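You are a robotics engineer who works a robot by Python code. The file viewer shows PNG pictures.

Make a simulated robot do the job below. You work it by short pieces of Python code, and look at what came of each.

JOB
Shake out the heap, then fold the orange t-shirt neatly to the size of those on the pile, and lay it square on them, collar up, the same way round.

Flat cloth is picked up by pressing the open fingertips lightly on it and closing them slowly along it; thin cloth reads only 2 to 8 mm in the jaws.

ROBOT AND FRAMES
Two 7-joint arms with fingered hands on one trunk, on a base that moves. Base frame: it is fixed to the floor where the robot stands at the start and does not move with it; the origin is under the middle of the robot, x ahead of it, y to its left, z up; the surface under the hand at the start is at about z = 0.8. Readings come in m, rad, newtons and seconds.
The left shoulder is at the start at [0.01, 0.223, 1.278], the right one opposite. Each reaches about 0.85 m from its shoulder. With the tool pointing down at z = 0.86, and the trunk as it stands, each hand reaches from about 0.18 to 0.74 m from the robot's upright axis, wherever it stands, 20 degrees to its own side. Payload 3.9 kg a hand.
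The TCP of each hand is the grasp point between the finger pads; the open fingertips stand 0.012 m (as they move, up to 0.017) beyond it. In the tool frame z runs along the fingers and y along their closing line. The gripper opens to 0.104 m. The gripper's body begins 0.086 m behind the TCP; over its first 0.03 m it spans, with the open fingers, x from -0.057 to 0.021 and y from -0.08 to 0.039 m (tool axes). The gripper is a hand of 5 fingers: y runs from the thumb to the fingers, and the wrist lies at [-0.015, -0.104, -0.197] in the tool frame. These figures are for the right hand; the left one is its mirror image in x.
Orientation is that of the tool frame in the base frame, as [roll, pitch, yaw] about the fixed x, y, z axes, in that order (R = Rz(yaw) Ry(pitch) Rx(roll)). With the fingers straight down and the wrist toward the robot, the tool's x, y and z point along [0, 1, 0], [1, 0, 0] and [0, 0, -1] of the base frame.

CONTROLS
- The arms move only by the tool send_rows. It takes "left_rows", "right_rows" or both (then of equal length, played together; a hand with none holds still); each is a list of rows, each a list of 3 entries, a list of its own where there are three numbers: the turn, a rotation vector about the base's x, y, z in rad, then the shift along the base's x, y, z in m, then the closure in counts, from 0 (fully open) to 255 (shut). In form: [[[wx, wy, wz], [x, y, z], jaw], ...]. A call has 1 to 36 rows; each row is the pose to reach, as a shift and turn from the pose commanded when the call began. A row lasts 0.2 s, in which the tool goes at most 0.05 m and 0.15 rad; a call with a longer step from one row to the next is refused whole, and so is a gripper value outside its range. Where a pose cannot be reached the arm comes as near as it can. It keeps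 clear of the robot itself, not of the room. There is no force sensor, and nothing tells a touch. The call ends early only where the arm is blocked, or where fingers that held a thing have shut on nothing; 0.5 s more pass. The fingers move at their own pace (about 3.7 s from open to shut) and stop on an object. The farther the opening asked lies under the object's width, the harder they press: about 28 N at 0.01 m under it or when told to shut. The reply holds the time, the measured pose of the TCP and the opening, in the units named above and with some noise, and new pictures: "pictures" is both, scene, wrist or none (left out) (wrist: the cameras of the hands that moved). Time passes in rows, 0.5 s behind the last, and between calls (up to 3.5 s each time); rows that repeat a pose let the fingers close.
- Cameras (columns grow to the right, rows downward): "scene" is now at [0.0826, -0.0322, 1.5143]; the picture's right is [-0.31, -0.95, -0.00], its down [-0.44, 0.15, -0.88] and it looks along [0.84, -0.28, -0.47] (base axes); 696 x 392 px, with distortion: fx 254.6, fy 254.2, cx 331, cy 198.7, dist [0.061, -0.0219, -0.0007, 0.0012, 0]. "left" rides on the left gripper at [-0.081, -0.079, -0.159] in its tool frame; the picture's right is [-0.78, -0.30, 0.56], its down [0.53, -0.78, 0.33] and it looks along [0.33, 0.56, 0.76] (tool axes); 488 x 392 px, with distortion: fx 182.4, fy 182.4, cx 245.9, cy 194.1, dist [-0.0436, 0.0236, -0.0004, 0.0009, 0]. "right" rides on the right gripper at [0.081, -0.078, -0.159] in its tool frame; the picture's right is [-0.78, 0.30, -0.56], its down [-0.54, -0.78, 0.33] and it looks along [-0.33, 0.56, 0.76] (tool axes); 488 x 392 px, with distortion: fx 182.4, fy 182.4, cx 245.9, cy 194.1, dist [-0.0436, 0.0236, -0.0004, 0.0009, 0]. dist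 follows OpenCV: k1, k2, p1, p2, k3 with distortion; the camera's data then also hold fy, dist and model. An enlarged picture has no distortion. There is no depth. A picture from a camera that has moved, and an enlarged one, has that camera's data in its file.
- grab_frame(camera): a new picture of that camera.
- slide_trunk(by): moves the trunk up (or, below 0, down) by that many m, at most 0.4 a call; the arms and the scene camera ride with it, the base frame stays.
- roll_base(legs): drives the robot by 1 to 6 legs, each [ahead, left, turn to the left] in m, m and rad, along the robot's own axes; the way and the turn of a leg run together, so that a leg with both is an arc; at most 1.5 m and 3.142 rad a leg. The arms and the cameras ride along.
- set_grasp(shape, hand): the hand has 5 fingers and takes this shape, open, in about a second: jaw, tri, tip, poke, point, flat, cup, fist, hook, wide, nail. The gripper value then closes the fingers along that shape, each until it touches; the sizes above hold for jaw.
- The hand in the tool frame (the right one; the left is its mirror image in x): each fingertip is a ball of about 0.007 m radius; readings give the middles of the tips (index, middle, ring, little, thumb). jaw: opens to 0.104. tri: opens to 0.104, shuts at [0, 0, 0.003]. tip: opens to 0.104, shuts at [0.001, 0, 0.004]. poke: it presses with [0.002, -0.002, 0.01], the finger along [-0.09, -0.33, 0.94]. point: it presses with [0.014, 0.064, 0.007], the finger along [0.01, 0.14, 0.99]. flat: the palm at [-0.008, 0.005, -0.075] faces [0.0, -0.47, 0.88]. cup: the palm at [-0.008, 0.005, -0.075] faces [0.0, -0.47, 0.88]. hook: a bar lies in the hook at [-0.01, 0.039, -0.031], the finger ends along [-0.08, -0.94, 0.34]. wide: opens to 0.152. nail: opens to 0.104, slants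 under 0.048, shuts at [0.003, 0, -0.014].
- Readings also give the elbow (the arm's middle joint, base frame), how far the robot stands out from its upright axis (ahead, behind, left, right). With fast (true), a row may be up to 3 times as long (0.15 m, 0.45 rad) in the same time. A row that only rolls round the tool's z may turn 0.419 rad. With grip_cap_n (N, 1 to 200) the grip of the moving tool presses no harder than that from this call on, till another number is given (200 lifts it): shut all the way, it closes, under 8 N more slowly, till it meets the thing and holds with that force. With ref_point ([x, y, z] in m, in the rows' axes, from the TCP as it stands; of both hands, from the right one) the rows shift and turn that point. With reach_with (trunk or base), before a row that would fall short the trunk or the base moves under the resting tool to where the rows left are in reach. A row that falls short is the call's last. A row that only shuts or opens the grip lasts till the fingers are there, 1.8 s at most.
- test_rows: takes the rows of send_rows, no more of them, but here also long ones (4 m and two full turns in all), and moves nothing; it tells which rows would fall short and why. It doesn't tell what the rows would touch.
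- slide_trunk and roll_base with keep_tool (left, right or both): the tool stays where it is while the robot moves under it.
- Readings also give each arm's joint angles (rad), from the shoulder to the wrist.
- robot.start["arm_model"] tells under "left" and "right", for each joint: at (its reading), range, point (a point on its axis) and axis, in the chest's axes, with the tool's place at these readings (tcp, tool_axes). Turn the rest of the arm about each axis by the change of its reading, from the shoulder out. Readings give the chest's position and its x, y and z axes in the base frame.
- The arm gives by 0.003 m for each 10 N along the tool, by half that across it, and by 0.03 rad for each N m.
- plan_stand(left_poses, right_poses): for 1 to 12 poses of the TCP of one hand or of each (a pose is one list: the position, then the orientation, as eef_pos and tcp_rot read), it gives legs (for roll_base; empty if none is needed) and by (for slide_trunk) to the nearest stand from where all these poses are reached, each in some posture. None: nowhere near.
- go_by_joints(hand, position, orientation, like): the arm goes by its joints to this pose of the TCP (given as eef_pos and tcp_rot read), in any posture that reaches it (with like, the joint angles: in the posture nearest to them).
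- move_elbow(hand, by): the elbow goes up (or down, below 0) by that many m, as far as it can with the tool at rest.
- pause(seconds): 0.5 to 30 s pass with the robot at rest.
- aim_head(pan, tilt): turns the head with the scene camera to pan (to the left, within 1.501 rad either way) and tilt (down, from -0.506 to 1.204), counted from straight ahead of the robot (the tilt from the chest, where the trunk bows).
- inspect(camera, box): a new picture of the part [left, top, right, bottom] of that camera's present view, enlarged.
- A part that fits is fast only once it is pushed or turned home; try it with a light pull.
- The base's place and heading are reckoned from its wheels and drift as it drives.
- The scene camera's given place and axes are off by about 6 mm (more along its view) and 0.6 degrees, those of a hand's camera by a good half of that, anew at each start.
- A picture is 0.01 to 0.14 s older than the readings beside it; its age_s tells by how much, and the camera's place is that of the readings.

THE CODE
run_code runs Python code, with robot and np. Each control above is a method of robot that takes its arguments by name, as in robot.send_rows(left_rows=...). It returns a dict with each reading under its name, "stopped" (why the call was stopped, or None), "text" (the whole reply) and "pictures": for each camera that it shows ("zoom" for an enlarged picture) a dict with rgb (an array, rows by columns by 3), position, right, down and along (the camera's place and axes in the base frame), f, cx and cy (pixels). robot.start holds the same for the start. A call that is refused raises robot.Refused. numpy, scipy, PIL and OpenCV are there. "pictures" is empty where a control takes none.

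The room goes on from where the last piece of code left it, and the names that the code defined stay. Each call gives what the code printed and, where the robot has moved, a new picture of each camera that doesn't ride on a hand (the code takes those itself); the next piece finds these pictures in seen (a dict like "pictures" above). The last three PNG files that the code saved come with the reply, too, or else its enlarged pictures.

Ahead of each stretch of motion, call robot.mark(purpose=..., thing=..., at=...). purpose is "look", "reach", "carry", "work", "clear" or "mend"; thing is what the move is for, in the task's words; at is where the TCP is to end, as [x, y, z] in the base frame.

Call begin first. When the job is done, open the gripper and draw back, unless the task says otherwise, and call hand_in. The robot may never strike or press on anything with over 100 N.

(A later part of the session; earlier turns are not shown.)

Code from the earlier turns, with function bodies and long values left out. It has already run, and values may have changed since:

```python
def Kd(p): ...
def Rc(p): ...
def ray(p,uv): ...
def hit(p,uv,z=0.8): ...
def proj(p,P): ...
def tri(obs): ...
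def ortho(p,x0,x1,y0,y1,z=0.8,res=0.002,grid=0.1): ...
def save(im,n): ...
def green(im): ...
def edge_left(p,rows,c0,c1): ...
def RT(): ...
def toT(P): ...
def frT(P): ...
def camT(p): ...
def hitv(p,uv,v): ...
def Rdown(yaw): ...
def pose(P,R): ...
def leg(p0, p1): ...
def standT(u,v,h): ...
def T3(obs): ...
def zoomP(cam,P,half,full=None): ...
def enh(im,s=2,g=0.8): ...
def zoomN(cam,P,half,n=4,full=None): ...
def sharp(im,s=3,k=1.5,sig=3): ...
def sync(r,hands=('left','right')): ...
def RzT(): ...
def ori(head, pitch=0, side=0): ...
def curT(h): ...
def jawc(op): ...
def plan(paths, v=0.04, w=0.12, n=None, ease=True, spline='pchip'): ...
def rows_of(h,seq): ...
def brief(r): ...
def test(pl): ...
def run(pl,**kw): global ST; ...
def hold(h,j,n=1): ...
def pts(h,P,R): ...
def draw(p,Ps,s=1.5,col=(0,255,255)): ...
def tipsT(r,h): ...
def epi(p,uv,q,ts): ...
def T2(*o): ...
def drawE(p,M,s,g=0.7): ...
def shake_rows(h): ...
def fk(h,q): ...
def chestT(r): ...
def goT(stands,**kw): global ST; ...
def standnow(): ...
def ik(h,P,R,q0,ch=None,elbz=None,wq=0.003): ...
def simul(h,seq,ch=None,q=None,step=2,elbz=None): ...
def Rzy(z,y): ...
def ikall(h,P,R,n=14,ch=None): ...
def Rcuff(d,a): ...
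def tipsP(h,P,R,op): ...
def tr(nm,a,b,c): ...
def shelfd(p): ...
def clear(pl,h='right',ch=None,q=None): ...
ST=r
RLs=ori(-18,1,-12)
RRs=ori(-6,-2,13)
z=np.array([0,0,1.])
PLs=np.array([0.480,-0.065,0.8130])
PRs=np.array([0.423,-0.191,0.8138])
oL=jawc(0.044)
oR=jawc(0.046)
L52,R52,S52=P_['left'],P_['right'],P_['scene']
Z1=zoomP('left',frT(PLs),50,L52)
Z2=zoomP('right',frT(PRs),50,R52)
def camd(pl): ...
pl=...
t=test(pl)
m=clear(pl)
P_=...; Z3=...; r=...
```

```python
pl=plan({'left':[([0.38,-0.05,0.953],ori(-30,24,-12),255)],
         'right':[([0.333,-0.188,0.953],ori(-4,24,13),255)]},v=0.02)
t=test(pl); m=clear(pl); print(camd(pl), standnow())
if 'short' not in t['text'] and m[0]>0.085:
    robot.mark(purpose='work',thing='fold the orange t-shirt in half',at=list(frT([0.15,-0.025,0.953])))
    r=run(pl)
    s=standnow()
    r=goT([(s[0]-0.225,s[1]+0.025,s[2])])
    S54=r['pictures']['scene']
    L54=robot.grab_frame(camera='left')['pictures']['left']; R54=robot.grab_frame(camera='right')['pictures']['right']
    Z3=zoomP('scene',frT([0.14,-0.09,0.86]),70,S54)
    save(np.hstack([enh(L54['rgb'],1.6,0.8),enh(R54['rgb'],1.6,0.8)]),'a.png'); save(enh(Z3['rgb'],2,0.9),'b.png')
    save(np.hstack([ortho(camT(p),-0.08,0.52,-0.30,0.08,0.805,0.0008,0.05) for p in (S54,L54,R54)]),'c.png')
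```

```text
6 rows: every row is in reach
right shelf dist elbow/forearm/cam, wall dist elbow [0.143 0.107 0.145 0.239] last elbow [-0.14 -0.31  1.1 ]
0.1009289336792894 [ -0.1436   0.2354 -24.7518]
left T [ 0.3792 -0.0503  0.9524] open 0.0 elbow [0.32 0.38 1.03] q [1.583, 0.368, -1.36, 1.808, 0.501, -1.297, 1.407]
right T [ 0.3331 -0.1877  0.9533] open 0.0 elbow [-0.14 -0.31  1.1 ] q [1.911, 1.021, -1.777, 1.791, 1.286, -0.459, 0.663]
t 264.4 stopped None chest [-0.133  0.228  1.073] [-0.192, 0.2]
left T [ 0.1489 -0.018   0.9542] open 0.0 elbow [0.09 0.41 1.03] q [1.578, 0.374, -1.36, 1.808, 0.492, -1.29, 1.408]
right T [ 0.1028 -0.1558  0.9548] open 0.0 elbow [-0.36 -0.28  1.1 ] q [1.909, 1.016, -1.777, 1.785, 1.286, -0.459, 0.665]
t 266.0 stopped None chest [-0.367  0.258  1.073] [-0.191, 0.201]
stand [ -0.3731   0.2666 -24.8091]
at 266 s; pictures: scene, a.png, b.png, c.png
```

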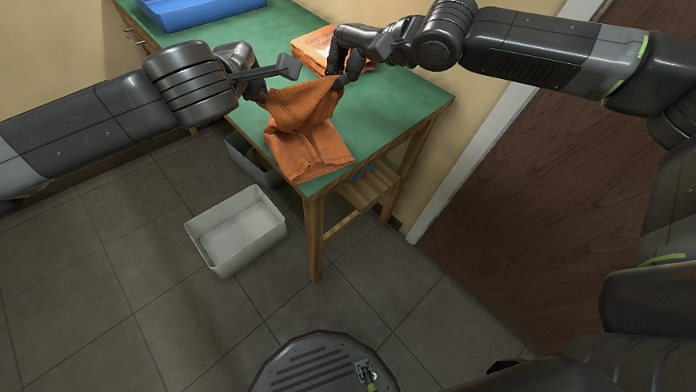

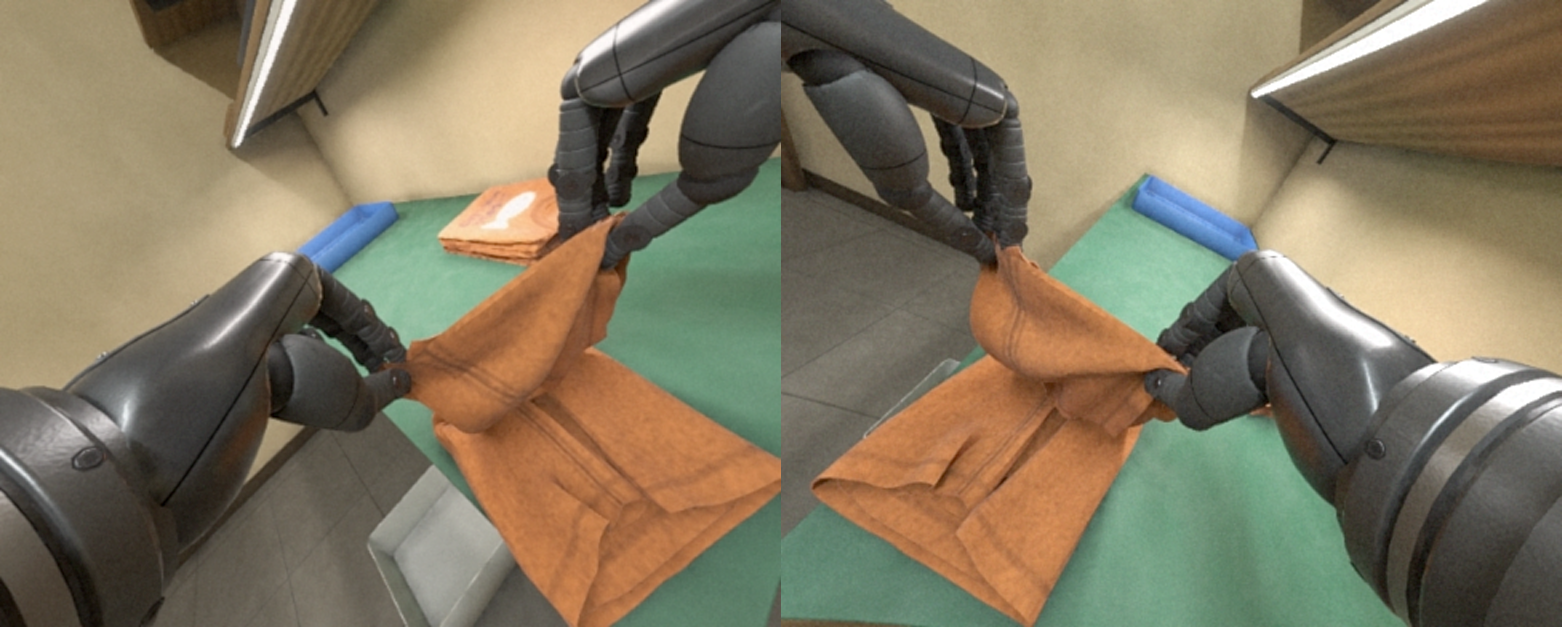

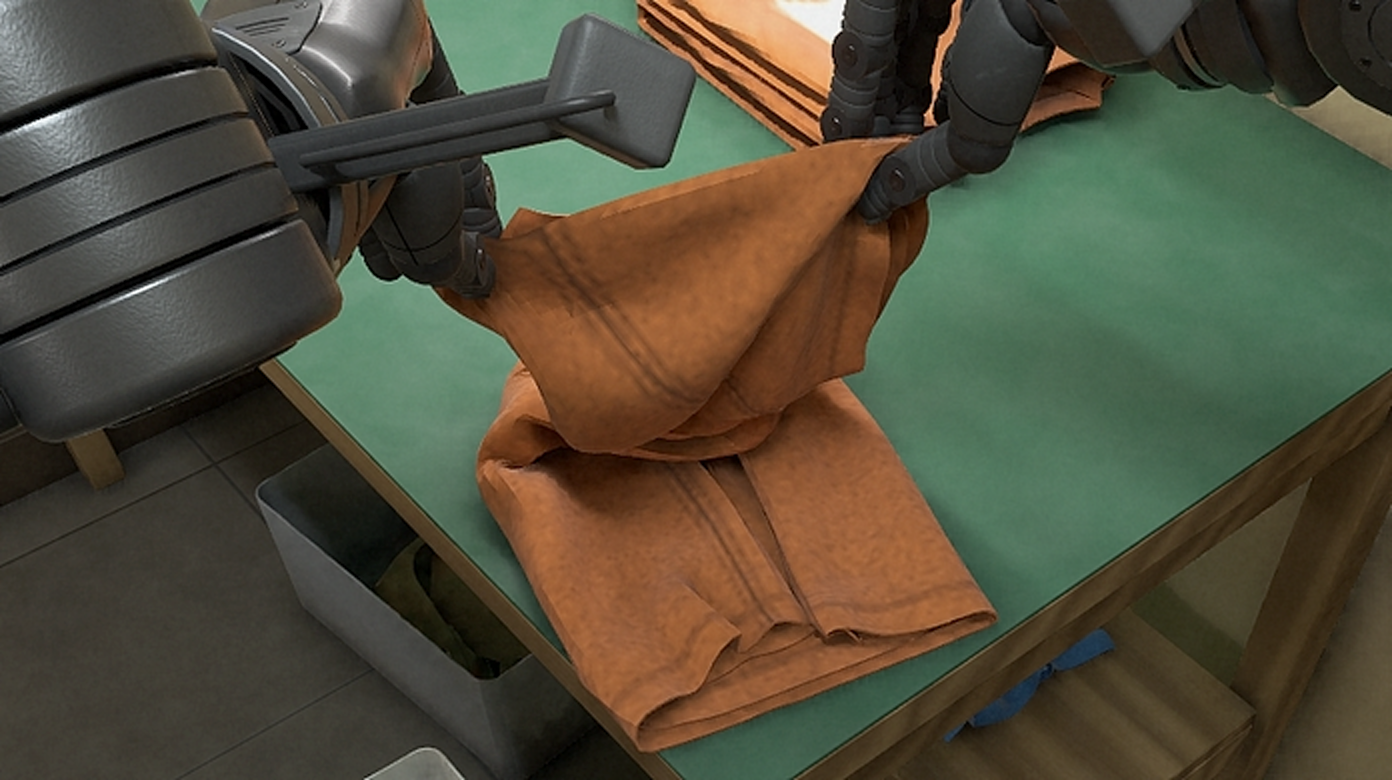

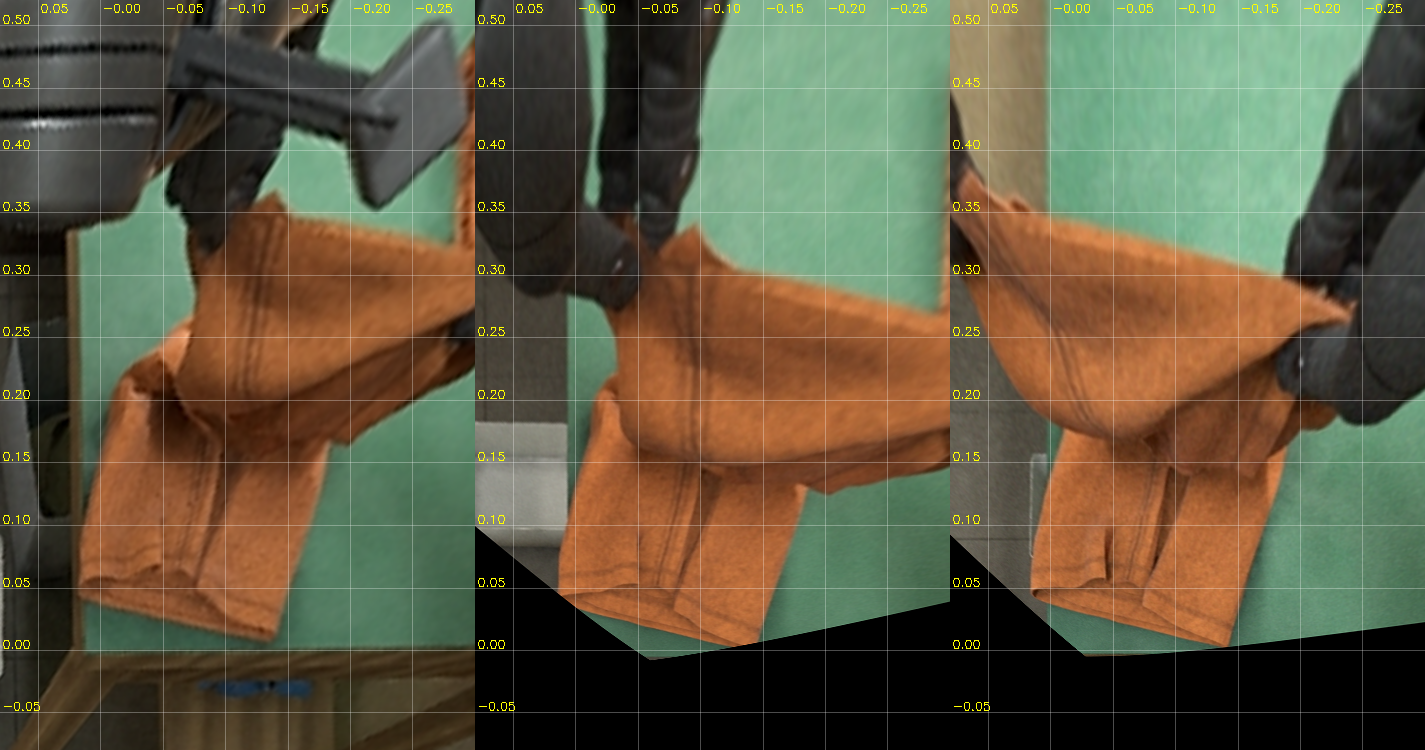

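```python
pl=plan({'left':[([0.088,0.0,0.895],ori(-34,32,-10),255),([0.055,0.010,0.843],ori(-36,38,-8),255)],
         'right':[([0.049,-0.139,0.895],ori(-6,32,11),255),([0.019,-0.130,0.843],ori(-8,38,8),255)]},v=0.022)
t=test(pl); m=clear(pl); print(camd(pl)); simul('right',pl['right'],step=4); simul('left',pl['left'],step=4)
if 'short' not in t['text'] and m[0]>0.085:
    robot.mark(purpose='work',thing='fold the orange t-shirt in half',at=list(frT([0.055,0.01,0.843])))
    r=run(pl,pictures='both')
    P_=r['pictures']; L55,R55,S55=P_['left'],P_['right'],P_['scene']
    Z3=zoomP('scene',frT([0.12,-0.09,0.82]),55,S55)
    save(np.hstack([enh(L55['rgb'],1.6,0.8),enh(R55['rgb'],1.6,0.8)]),'a.png'); save(enh(Z3['rgb'],2,0.9),'b.png')
    save(np.hstack([ortho(camT(p),-0.08,0.36,-0.28,0.08,0.812,0.0007,0.05) for p in (Z3,L55,R55)]),'c.png')
```

```text
9 rows: every row is in reach
right shelf dist elbow/forearm/cam, wall dist elbow [0.403 0.173 0.203 0.262] last elbow [-0.45 -0.28  1.  ]
0.11258336604460502
[ 0.096 -0.154  0.949] err 0.0000 elb [-0.37 -0.28  1.09] [ 1.88  1.04 -1.77  1.82  1.19 -0.45  0.73]
[ 0.048 -0.139  0.894] err 0.0000 elb [-0.42 -0.29  1.04] [ 1.48  1.19 -1.53  2.08  0.42 -0.46  1.25]
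[ 0.019 -0.13   0.843] err 0.0000 elb [-0.45 -0.28  1.  ] [ 1.09  1.22 -1.36  2.17 -0.21 -0.55  1.63]
[ 0.141 -0.016  0.948] err 0.0000 elb [0.09 0.41 1.03] [ 1.56  0.37 -1.37  1.84  0.45 -1.3   1.43]
[0.087 0.    0.894] err 0.0000 elb [0.08 0.42 0.98] [ 1.42  0.41 -1.5   2.05  0.12 -1.35  1.56]
[0.055 0.01  0.843] err 0.0000 elb [0.06 0.43 0.94] [ 1.29  0.4  -1.64  2.09 -0.19 -1.4   1.64]
left T [0.0572 0.0088 0.8412] open 0.0 elbow [0.07 0.43 0.94] q [1.297, 0.396, -1.642, 2.098, -0.192, -1.407, 1.646]
right T [ 0.0221 -0.1306  0.8418] open 0.0 elbow [-0.45 -0.28  1.  ] q [1.107, 1.223, -1.372, 2.176, -0.194, -0.553, 1.625]
t 269.0 stopped None chest [-0.363  0.257  1.073] [-0.191, 0.201]
at 269 s; pictures: scene, a.png, b.png, c.png
```

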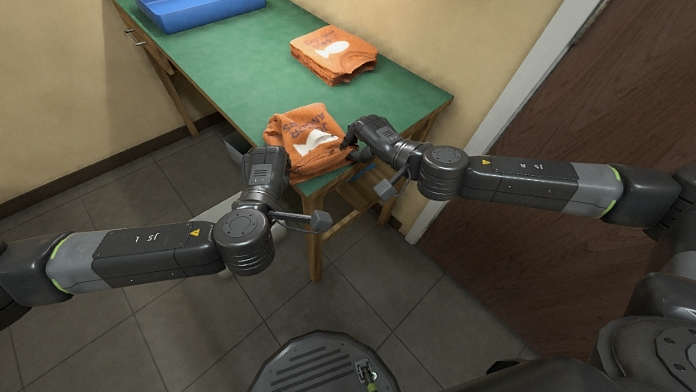

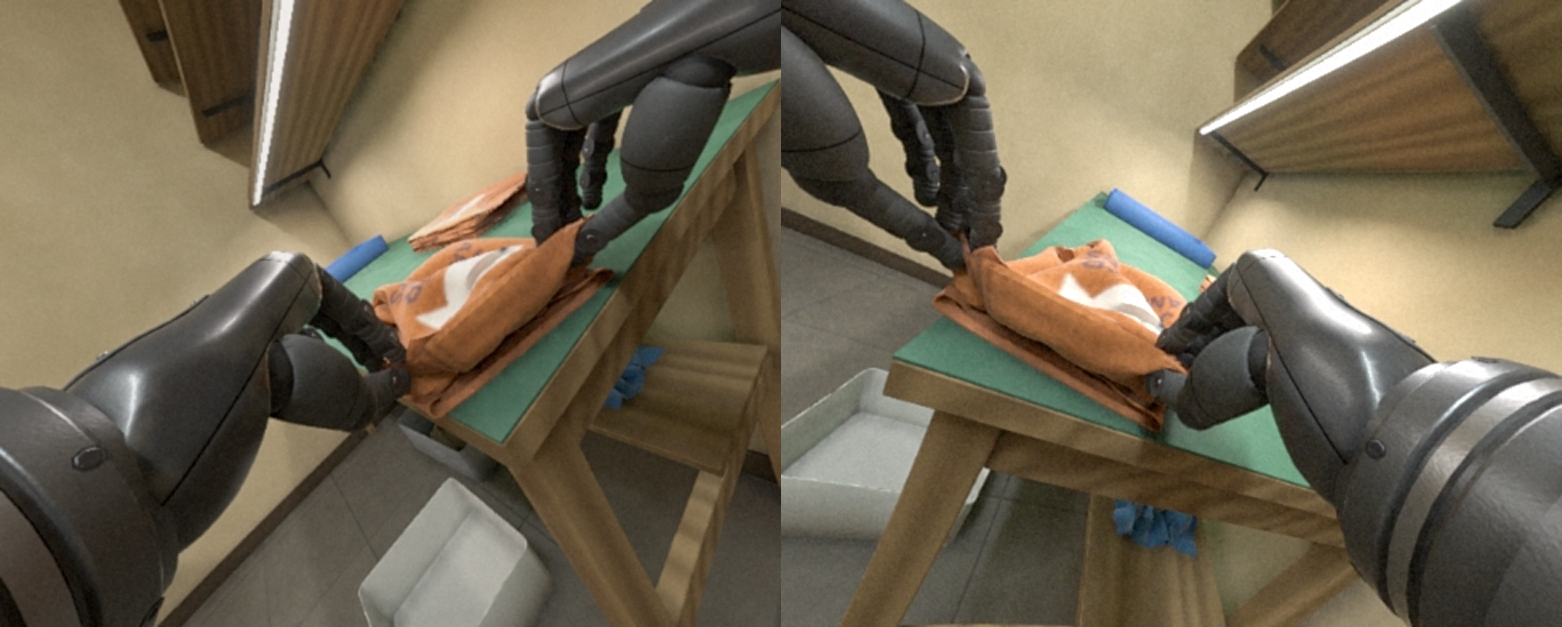

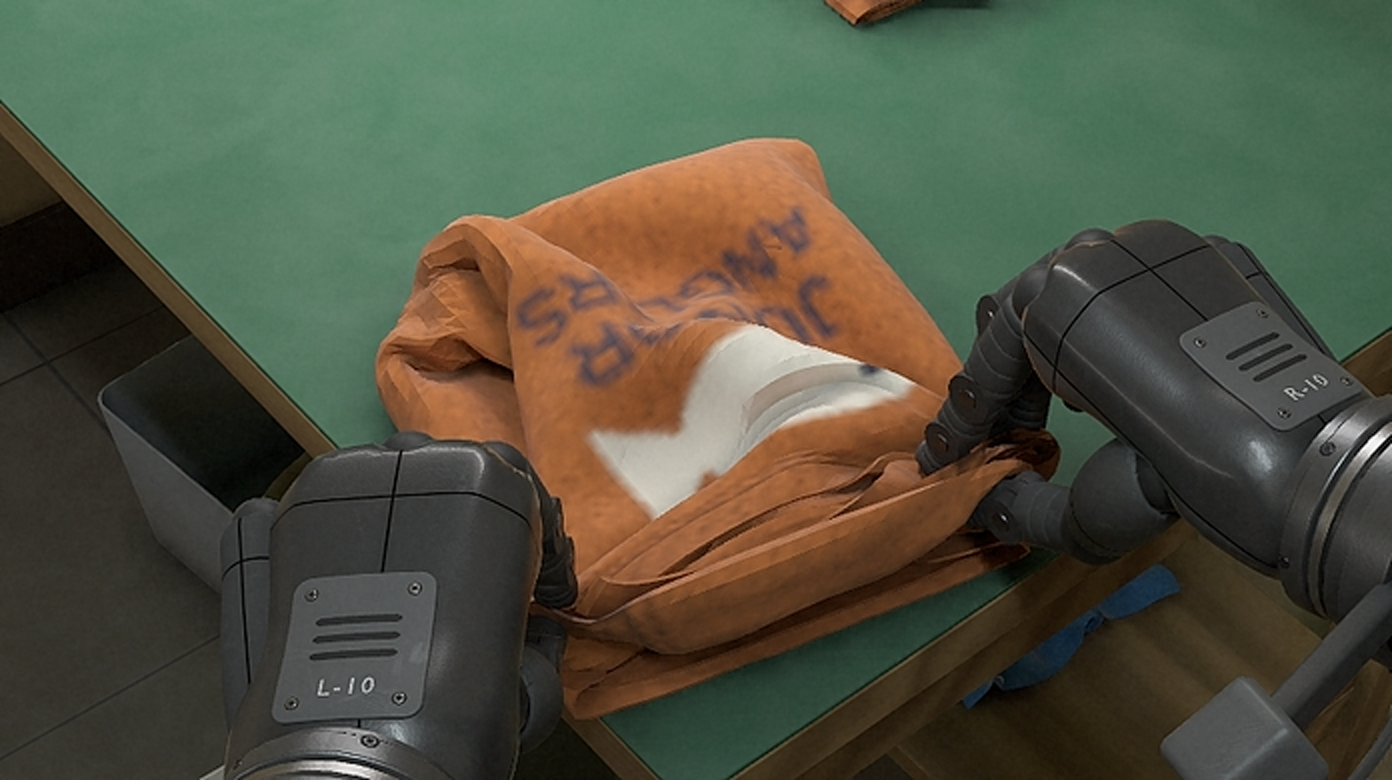

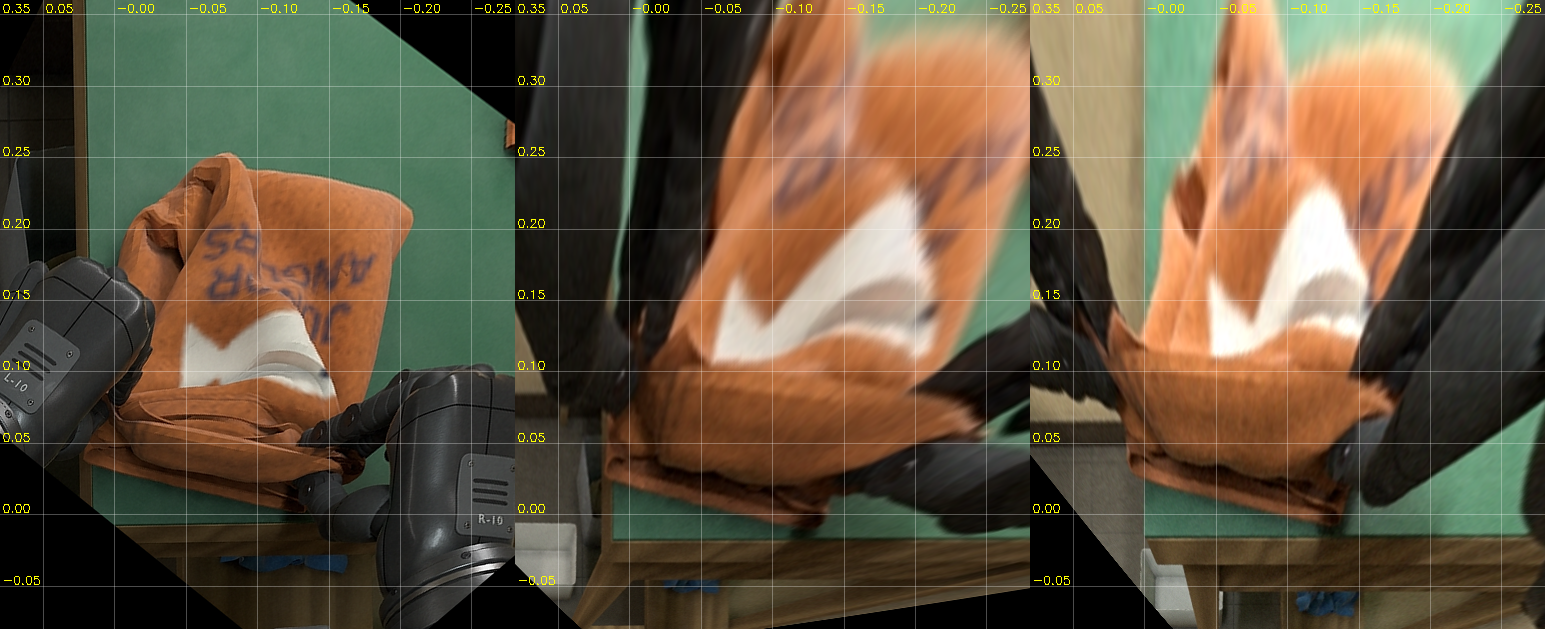

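```python
Za=zoomP('left',frT([0.17,-0.08,0.83]),42,L55); Zb=zoomP('right',frT([0.17,-0.08,0.83]),42,R55); Zc=zoomP('scene',frT([0.17,-0.08,0.83]),26,S55)
save(enh(Za['rgb'],2,0.8),'a.png'); save(enh(Zb['rgb'],2,0.8),'b.png'); save(enh(Zc['rgb'],2,0.8),'c.png')
for p in (Za,Zb,Zc): print(toT(p['position']))
```

```text
[-0.1108  0.058   0.9248]
[-0.1339 -0.0499  0.9276]
[-0.2561  0.1831  1.2608]
at 273 s; pictures: a.png, b.png, c.png
```

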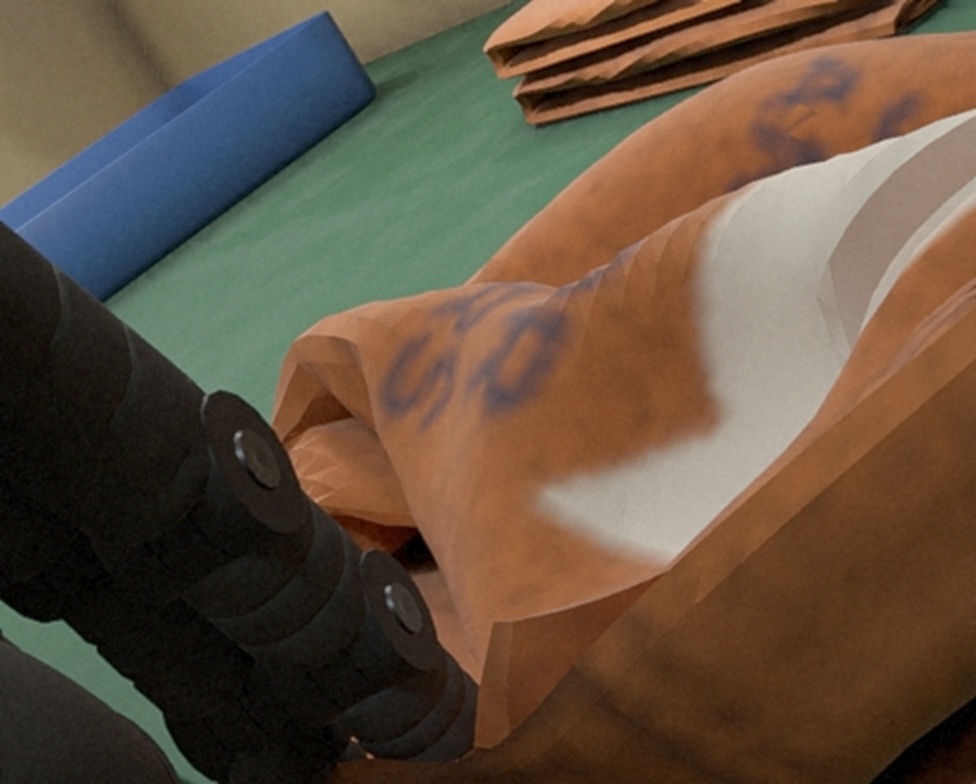

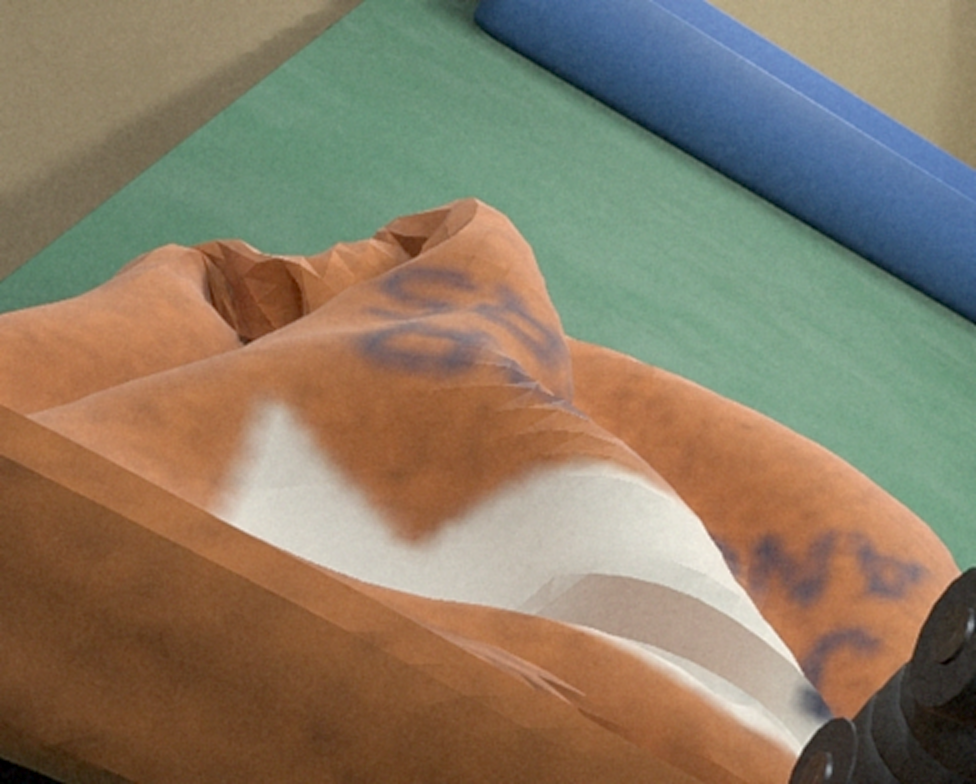

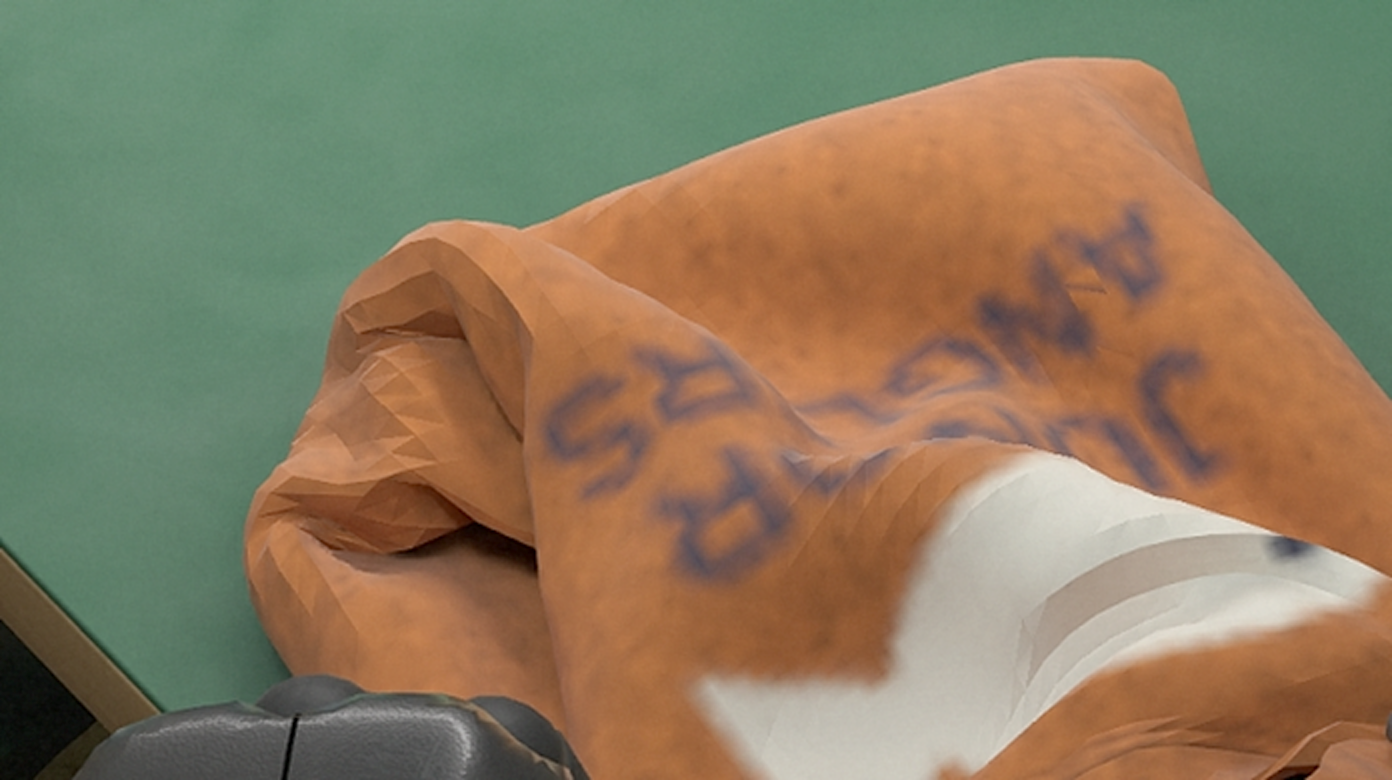

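```python
def tr3(nm,a,b,c):
    o=[(p,uv,2) for p,uv in ((Za,a),(Zb,b),(Zc,c)) if uv is not None]; P,e=T2(*o); print(nm,P.round(3),e.round(3))
tr3('tail tip',(535,495),(275,400),(697,682))
tr3('tail notch',(718,422),(415,543),(888,682))
tr3('S',(420,378),(425,287),(598,432))
tr3('R junior',(520,355),(420,348),(725,520))
tr3('A',(825,80),(885,572),(1125,255))
tr3('J',(897,115),(845,650),(1175,405))
tr3('corner top',(320,325),(470,200),(440,230))
tr3('lower corner',None,(205,250),(275,490))
tr3('fish top',(740,190),(600,462),(1035,452))
```

```text
tail tip [ 0.117 -0.046  0.831] [0.004 0.001 0.004]
tail notch [ 0.102 -0.073  0.826] [0.004 0.001 0.005]
S [ 0.158 -0.059  0.845] [0.004 0.001 0.005]
R junior [ 0.128 -0.062  0.846] [0.005 0.001 0.005]
A [ 0.135 -0.149  0.847] [0.005 0.001 0.006]
J [ 0.11  -0.139  0.84 ] [0.004 0.003 0.007]
corner top [ 0.2   -0.062  0.855] [0.007 0.001 0.006]
lower corner [ 0.208 -0.022  0.817] [0.001 0.001]
fish top [ 0.099 -0.095  0.855] [0.004 0.005 0.004]
at 273 s; pictures: none, as the robot has not moved
```

```python
pl=plan({'left':[([0.10,0.0,0.91],ori(-36,40,-8),255),([0.20,-0.025,1.01],ori(-34,42,-8),255),([0.285,-0.045,1.03],ori(-32,40,-8),255)],
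         'right':[([0.064,-0.14,0.91],ori(-8,40,8),255),([0.164,-0.165,1.005],ori(-8,42,8),255),([0.248,-0.185,1.022],ori(-8,42,8),255)]},v=0.03)
t=test(pl); m=clear(pl); print(camd(pl)); simul('right',pl['right'],step=4)
P,R,_=pl['right'][-1]; print([round(shelfd(P+R.apply(x)),3) for x in ([-0.058,0.04,-0.11],[-0.058,0.05,-0.06],[0.02,0.04,-0.11])])
if 'short' not in t['text'] and m[0]>0.085:
    robot.mark(purpose='mend',thing='half fold of the orange t-shirt',at=list(frT([0.285,-0.045,1.03])))
    r=run(pl,pictures='both')
    P_=r['pictures']; L56,R56,S56=P_['left'],P_['right'],P_['scene']
    Z3=zoomP('scene',frT([0.17,-0.09,0.90]),66,S56)
    save(np.hstack([enh(L56['rgb'],1.6,0.8),enh(R56['rgb'],1.6,0.8)]),'a.png'); save(enh(Z3['rgb'],2,0.8),'b.png')
```

```text
12 rows: every row is in reach
right shelf dist elbow/forearm/cam, wall dist elbow [0.301 0.128 0.173 0.264] last elbow [-0.26 -0.25  1.09]
0.10288976223003814
[ 0.027 -0.132  0.856] err 0.0000 elb [-0.44 -0.28  1.  ] [ 1.14  1.23 -1.37  2.18 -0.16 -0.55  1.61]
[ 0.097 -0.148  0.951] err 0.0000 elb [-0.39 -0.29  1.03] [ 1.5   1.1  -1.43  2.02  0.28 -0.55  1.34]
[ 0.187 -0.171  1.012] err 0.0000 elb [-0.31 -0.27  1.07] [ 1.73  0.88 -1.53  1.66  0.57 -0.45  1.15]
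[ 0.248 -0.185  1.022] err 0.0000 elb [-0.26 -0.25  1.09] [ 1.81  0.7  -1.64  1.36  0.73 -0.32  1.04]
[np.float64(0.066), np.float64(0.096), np.float64(0.079)]
left T [ 0.2881 -0.0457  1.028 ] open 0.0 elbow [0.09 0.4  1.07] q [1.696, 0.34, -1.405, 1.403, 0.374, -0.89, 1.288]
right T [ 0.2514 -0.1858  1.0197] open 0.0 elbow [-0.26 -0.25  1.09] q [1.812, 0.691, -1.639, 1.351, 0.75, -0.323, 1.025]
t 279.6 stopped None chest [-0.361  0.257  1.074] [-0.191, 0.201]
at 280 s; pictures: scene, a.png, b.png
```

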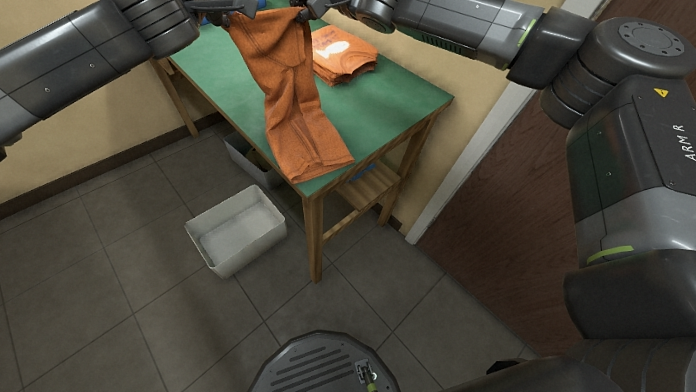

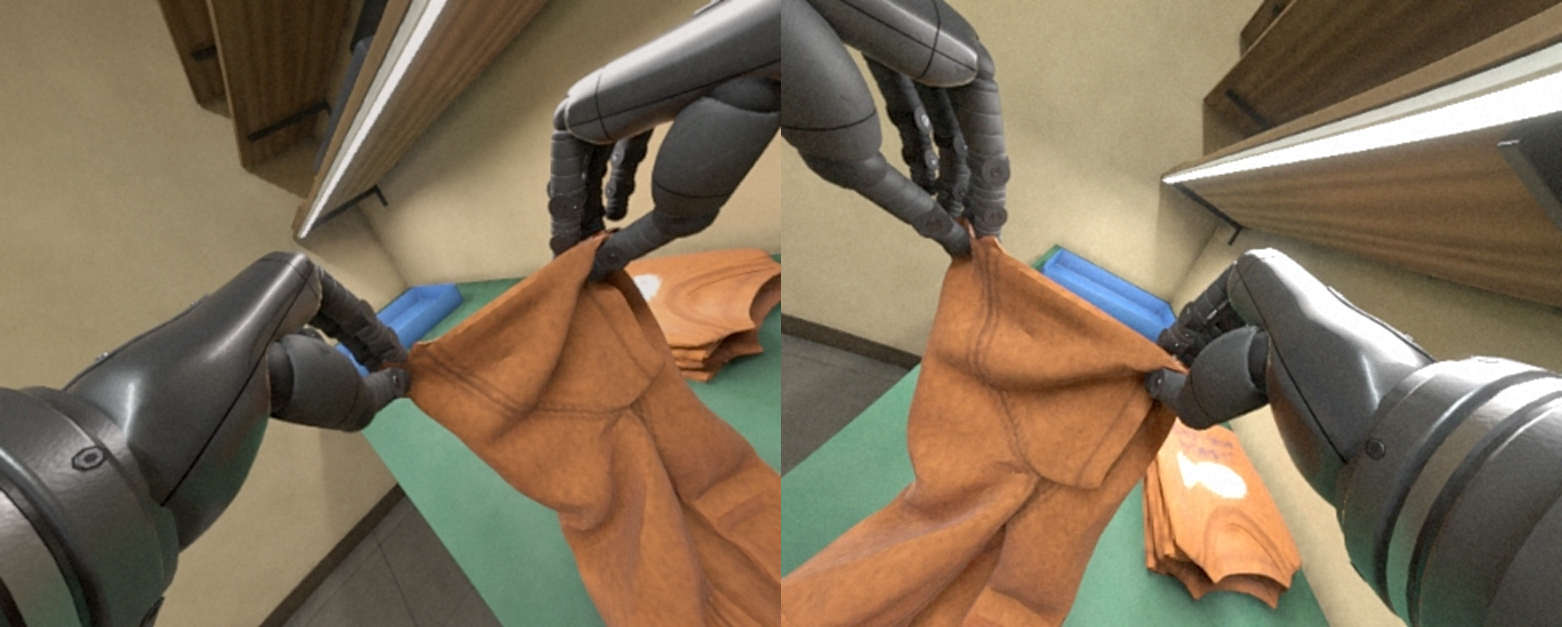

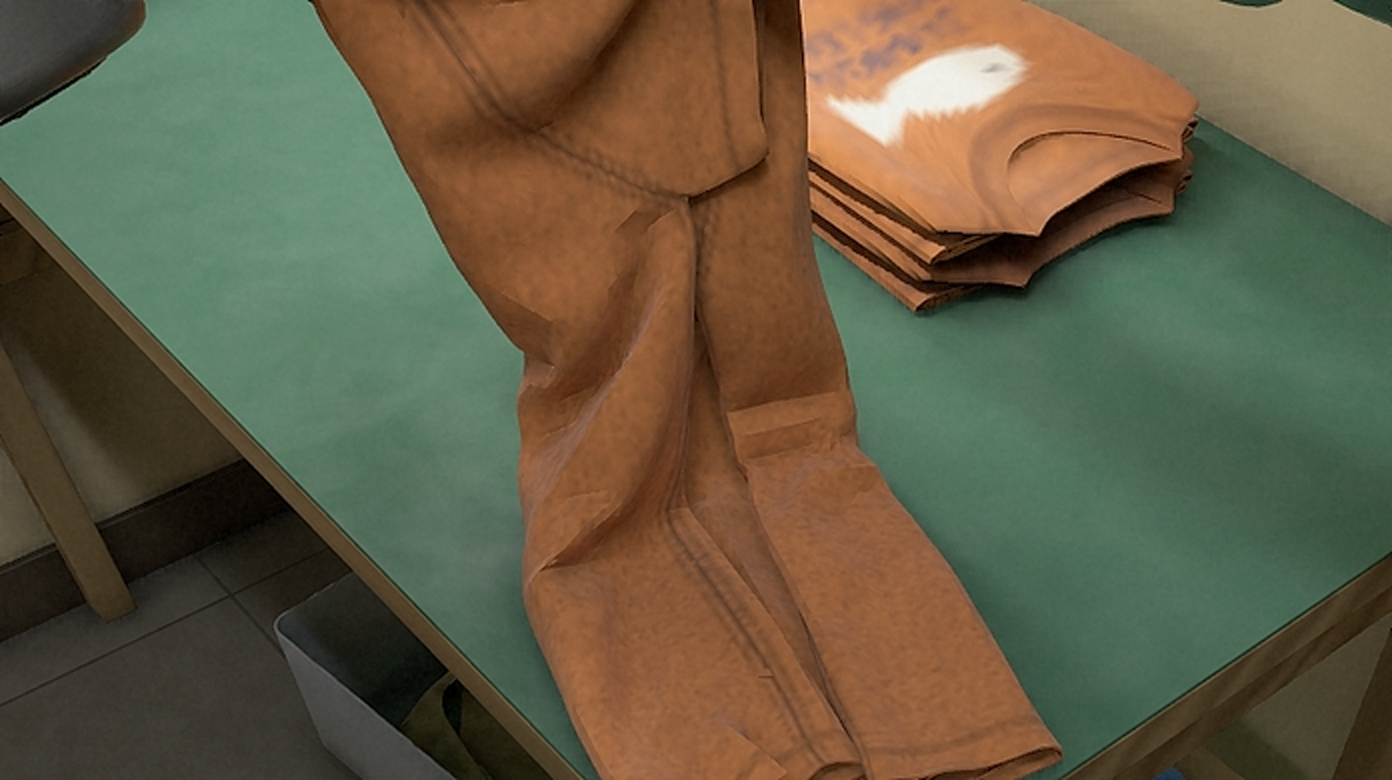

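```python
pl=plan({'left':[([0.305,-0.052,1.052],ori(-32,42,-8),255)],
         'right':[([0.255,-0.185,1.02],ori(-8,42,8),255)]},v=0.012)
print(np.linalg.norm(pl['left'][-1][0]-pl['right'][-1][0]),camd(pl))
robot.mark(purpose='mend',thing='half fold of the orange t-shirt',at=list(frT([0.305,-0.052,1.052])))
r=run(pl,pictures='both')
P_=r['pictures']; L57,R57,S57=P_['left'],P_['right'],P_['scene']
Z3=zoomP('scene',frT([0.17,-0.09,0.92]),90,S57)
save(np.hstack([enh(L57['rgb'],1.6,0.8),enh(R57['rgb'],1.6,0.8)]),'a.png'); save(enh(Z3['rgb'],2,0.8),'b.png')
```

```text
0.1456468331272603 0.102890586139723
left T [ 0.3083 -0.053   1.0501] open 0.0 elbow [0.09 0.39 1.07] q [1.721, 0.307, -1.388, 1.3, 0.396, -0.827, 1.244]
right T [ 0.2585 -0.1854  1.018 ] open 0.0 elbow [-0.25 -0.24  1.09] q [1.81, 0.67, -1.644, 1.319, 0.759, -0.311, 1.018]
t 281.3 stopped None chest [-0.361  0.257  1.074] [-0.191, 0.201]
at 282 s; pictures: scene, a.png, b.png
```

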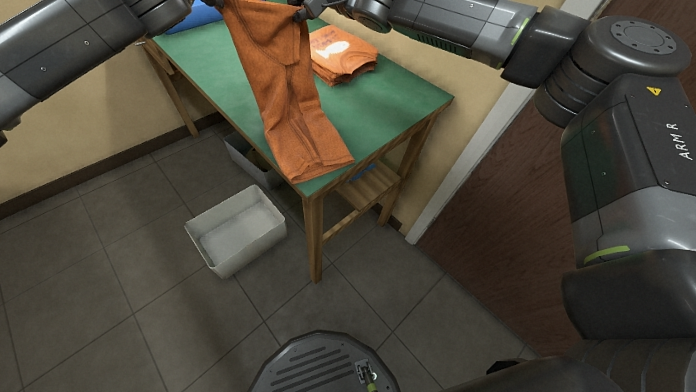

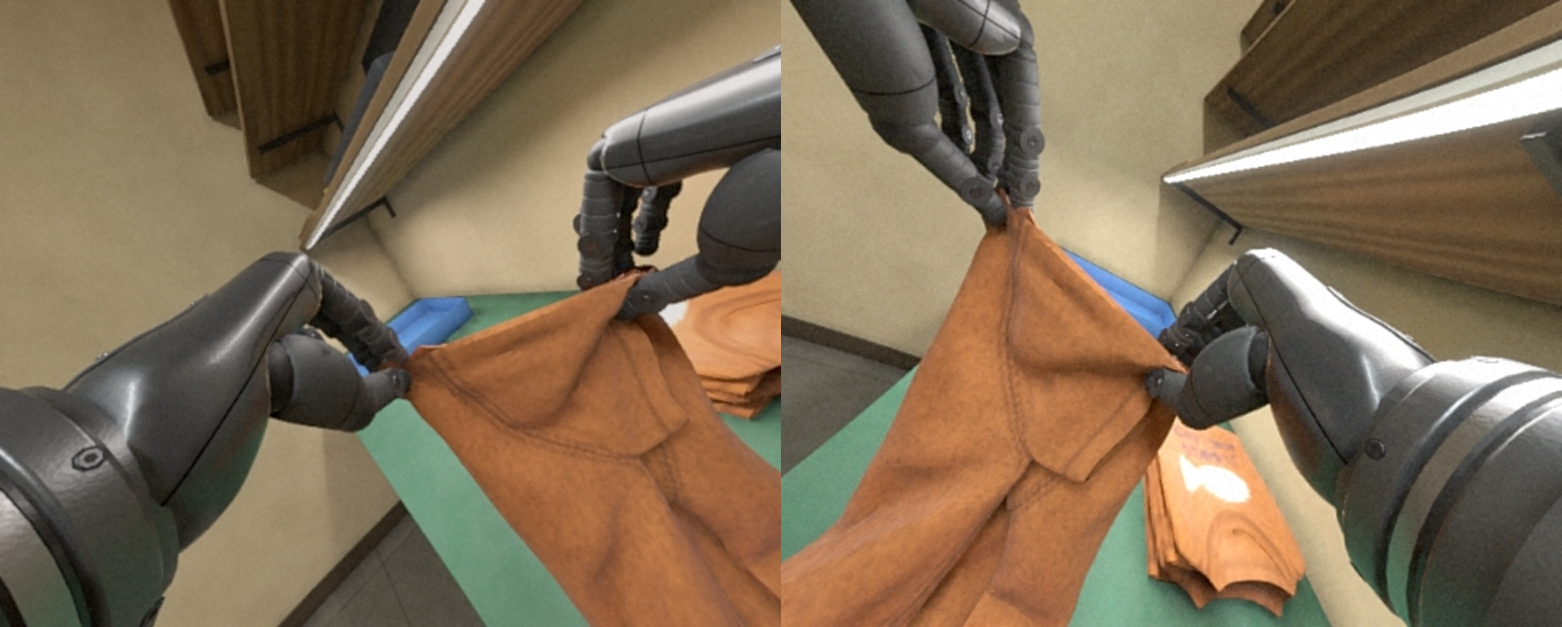

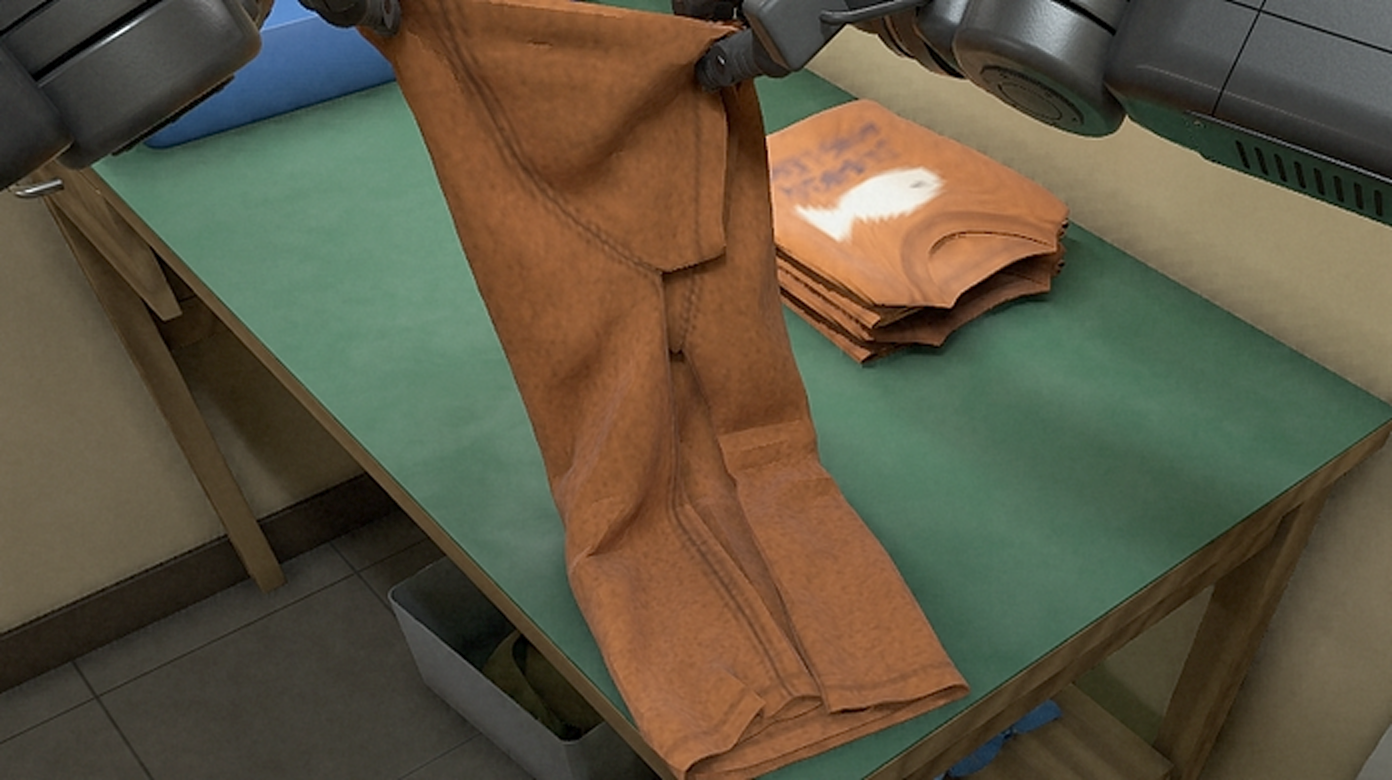

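```python
H={}
for nm,uv,zz in [('hemL',(685,778),0.803),('hemR',(968,690),0.803),('kinkL',(570,570),0.808),('kinkR',(822,466),0.808),('pileHPS_L',(952,306),0.838),('pile far right',(868,100),0.838),('pile near right',(1068,218),0.838),('pile bottom near left',(865,362),0.80)]:
    H[nm]=toT(hit(Z3,np.array(uv)/2,zz))[0]; print(nm,H[nm].round(3))
PL_=toT(ST['left_eef_pos']); PR_=toT(ST['right_eef_pos'])
print('L',np.linalg.norm(H['hemL']-H['kinkL']),np.linalg.norm(PL_-H['kinkL'])); print('R',np.linalg.norm(H['hemR']-H['kinkR']),np.linalg.norm(PR_-H['kinkR']))
save(np.hstack([ortho(camT(p),-0.08,0.36,-0.28,0.08,0.806,0.0007,0.05) for p in (S57,L57,R57)]),'c.png')
```

```text
hemL [0.054 0.013 0.803]
hemR [ 0.008 -0.14   0.803]
kinkL [ 0.211 -0.021  0.808]
kinkR [ 0.194 -0.191  0.808]
pileHPS_L [ 0.238 -0.337  0.838]
pile far right [ 0.488 -0.478  0.838]
pile near right [ 0.269 -0.48   0.838]
pile bottom near left [ 0.269 -0.29   0.8  ]
L 0.16015367956371143 0.26298055494750316
R 0.19321560536852164 0.21971990662512642
at 282 s; pictures: c.png
```

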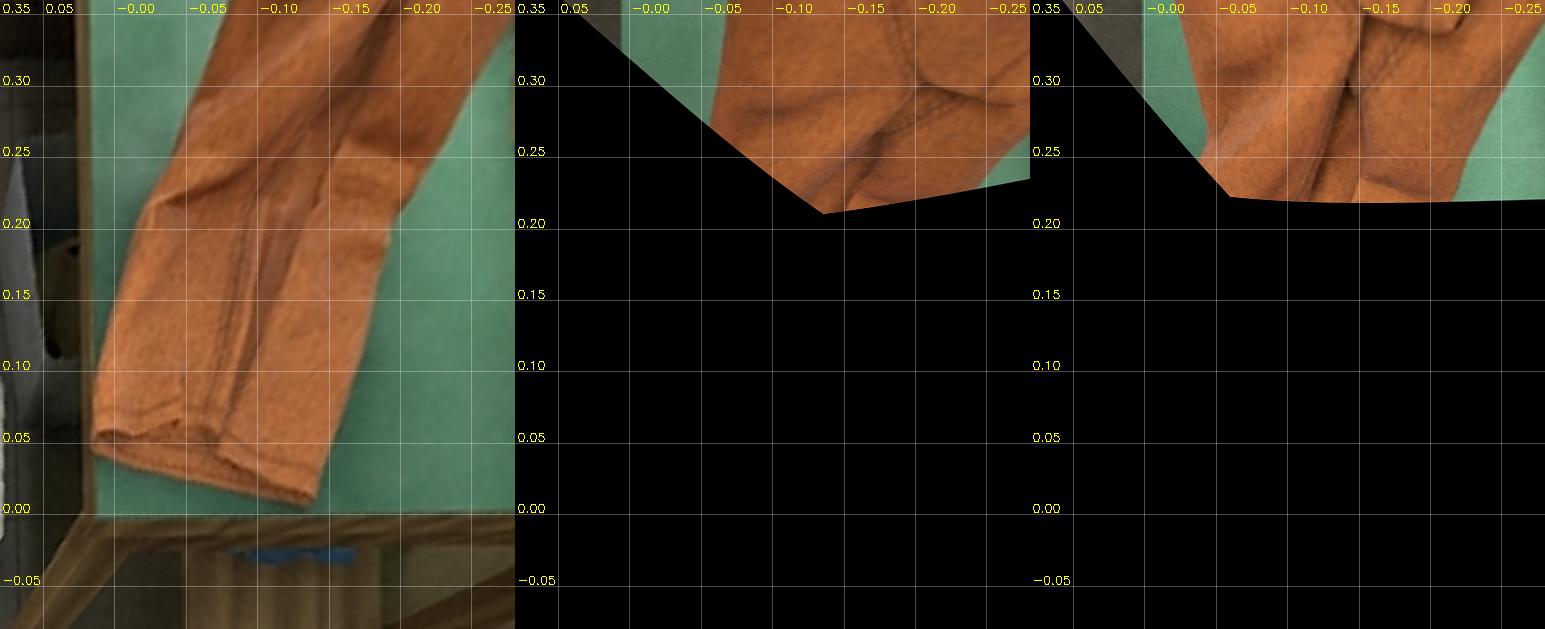

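```python
pl=plan({'left':[([0.355,-0.066,0.985],ori(-30,28,-8),255),([0.30,-0.054,1.005],ori(-31,26,-8),255),([0.242,-0.04,1.01],ori(-32,26,-8),255),([0.179,-0.023,0.968],ori(-33,30,-8),255),([0.135,-0.012,0.922],ori(-34,35,-8),255)],
         'right':[([0.302,-0.198,0.972],ori(-8,30,8),255),([0.256,-0.189,0.99],ori(-8,28,8),255),([0.205,-0.178,0.993],ori(-8,28,8),255),([0.149,-0.162,0.956],ori(-8,30,8),255),([0.108,-0.151,0.915],ori(-8,35,8),255)]},v=0.025)
t=test(pl); m=clear(pl); print(camd(pl), [round(np.linalg.norm(a[0]-b[0]),3) for a,b in zip(pl['left'],pl['right'])])
hd=min(shelfd(P+R.apply(x)) for P,R,_ in pl['right'] for x in ([-0.058,0.04,-0.11],[-0.058,0.05,-0.06],[0.02,0.04,-0.11])); print(hd)
if 'short' not in t['text'] and m[0]>0.085 and m[1]>0.08 and hd>0.04:
    robot.mark(purpose='work',thing='fold the orange t-shirt in half',at=list(frT([0.135,-0.012,0.922])))
    r=run(pl,pictures='both')
    P_=r['pictures']; L58,R58,S58=P_['left'],P_['right'],P_['scene']
    Z3=zoomP('scene',frT([0.14,-0.09,0.85]),60,S58)
    save(np.hstack([enh(L58['rgb'],1.6,0.8),enh(R58['rgb'],1.6,0.8)]),'a.png'); save(enh(Z3['rgb'],2,0.8),'b.png')
```

```text
16 rows: every row is in reach
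right shelf dist elbow/forearm/cam, wall dist elbow [0.24  0.108 0.151 0.266] last elbow [-0.37 -0.28  1.04]
0.08841590139801529 [np.float64(0.145), np.float64(0.144), np.float64(0.143), np.float64(0.143), np.float64(0.143), np.float64(0.143), np.float64(0.143), np.float64(0.143), np.float64(0.144), np.float64(0.144), np.float64(0.143), np.float64(0.143), np.float64(0.142), np.float64(0.142), np.float64(0.142), np.float64(0.142)]
0.0792173002540626
left T [ 0.1381 -0.0134  0.9199] open 0.0 elbow [0.09 0.42 1.02] q [1.567, 0.414, -1.557, 1.93, 0.187, -1.253, 1.585]
right T [ 0.111  -0.1525  0.9131] open 0.0 elbow [-0.36 -0.28  1.06] q [1.693, 1.035, -1.714, 1.936, 0.302, -0.517, 1.433]
t 285.5 stopped None chest [-0.362  0.257  1.073] [-0.191, 0.201]
at 286 s; pictures: scene, a.png, b.png
```

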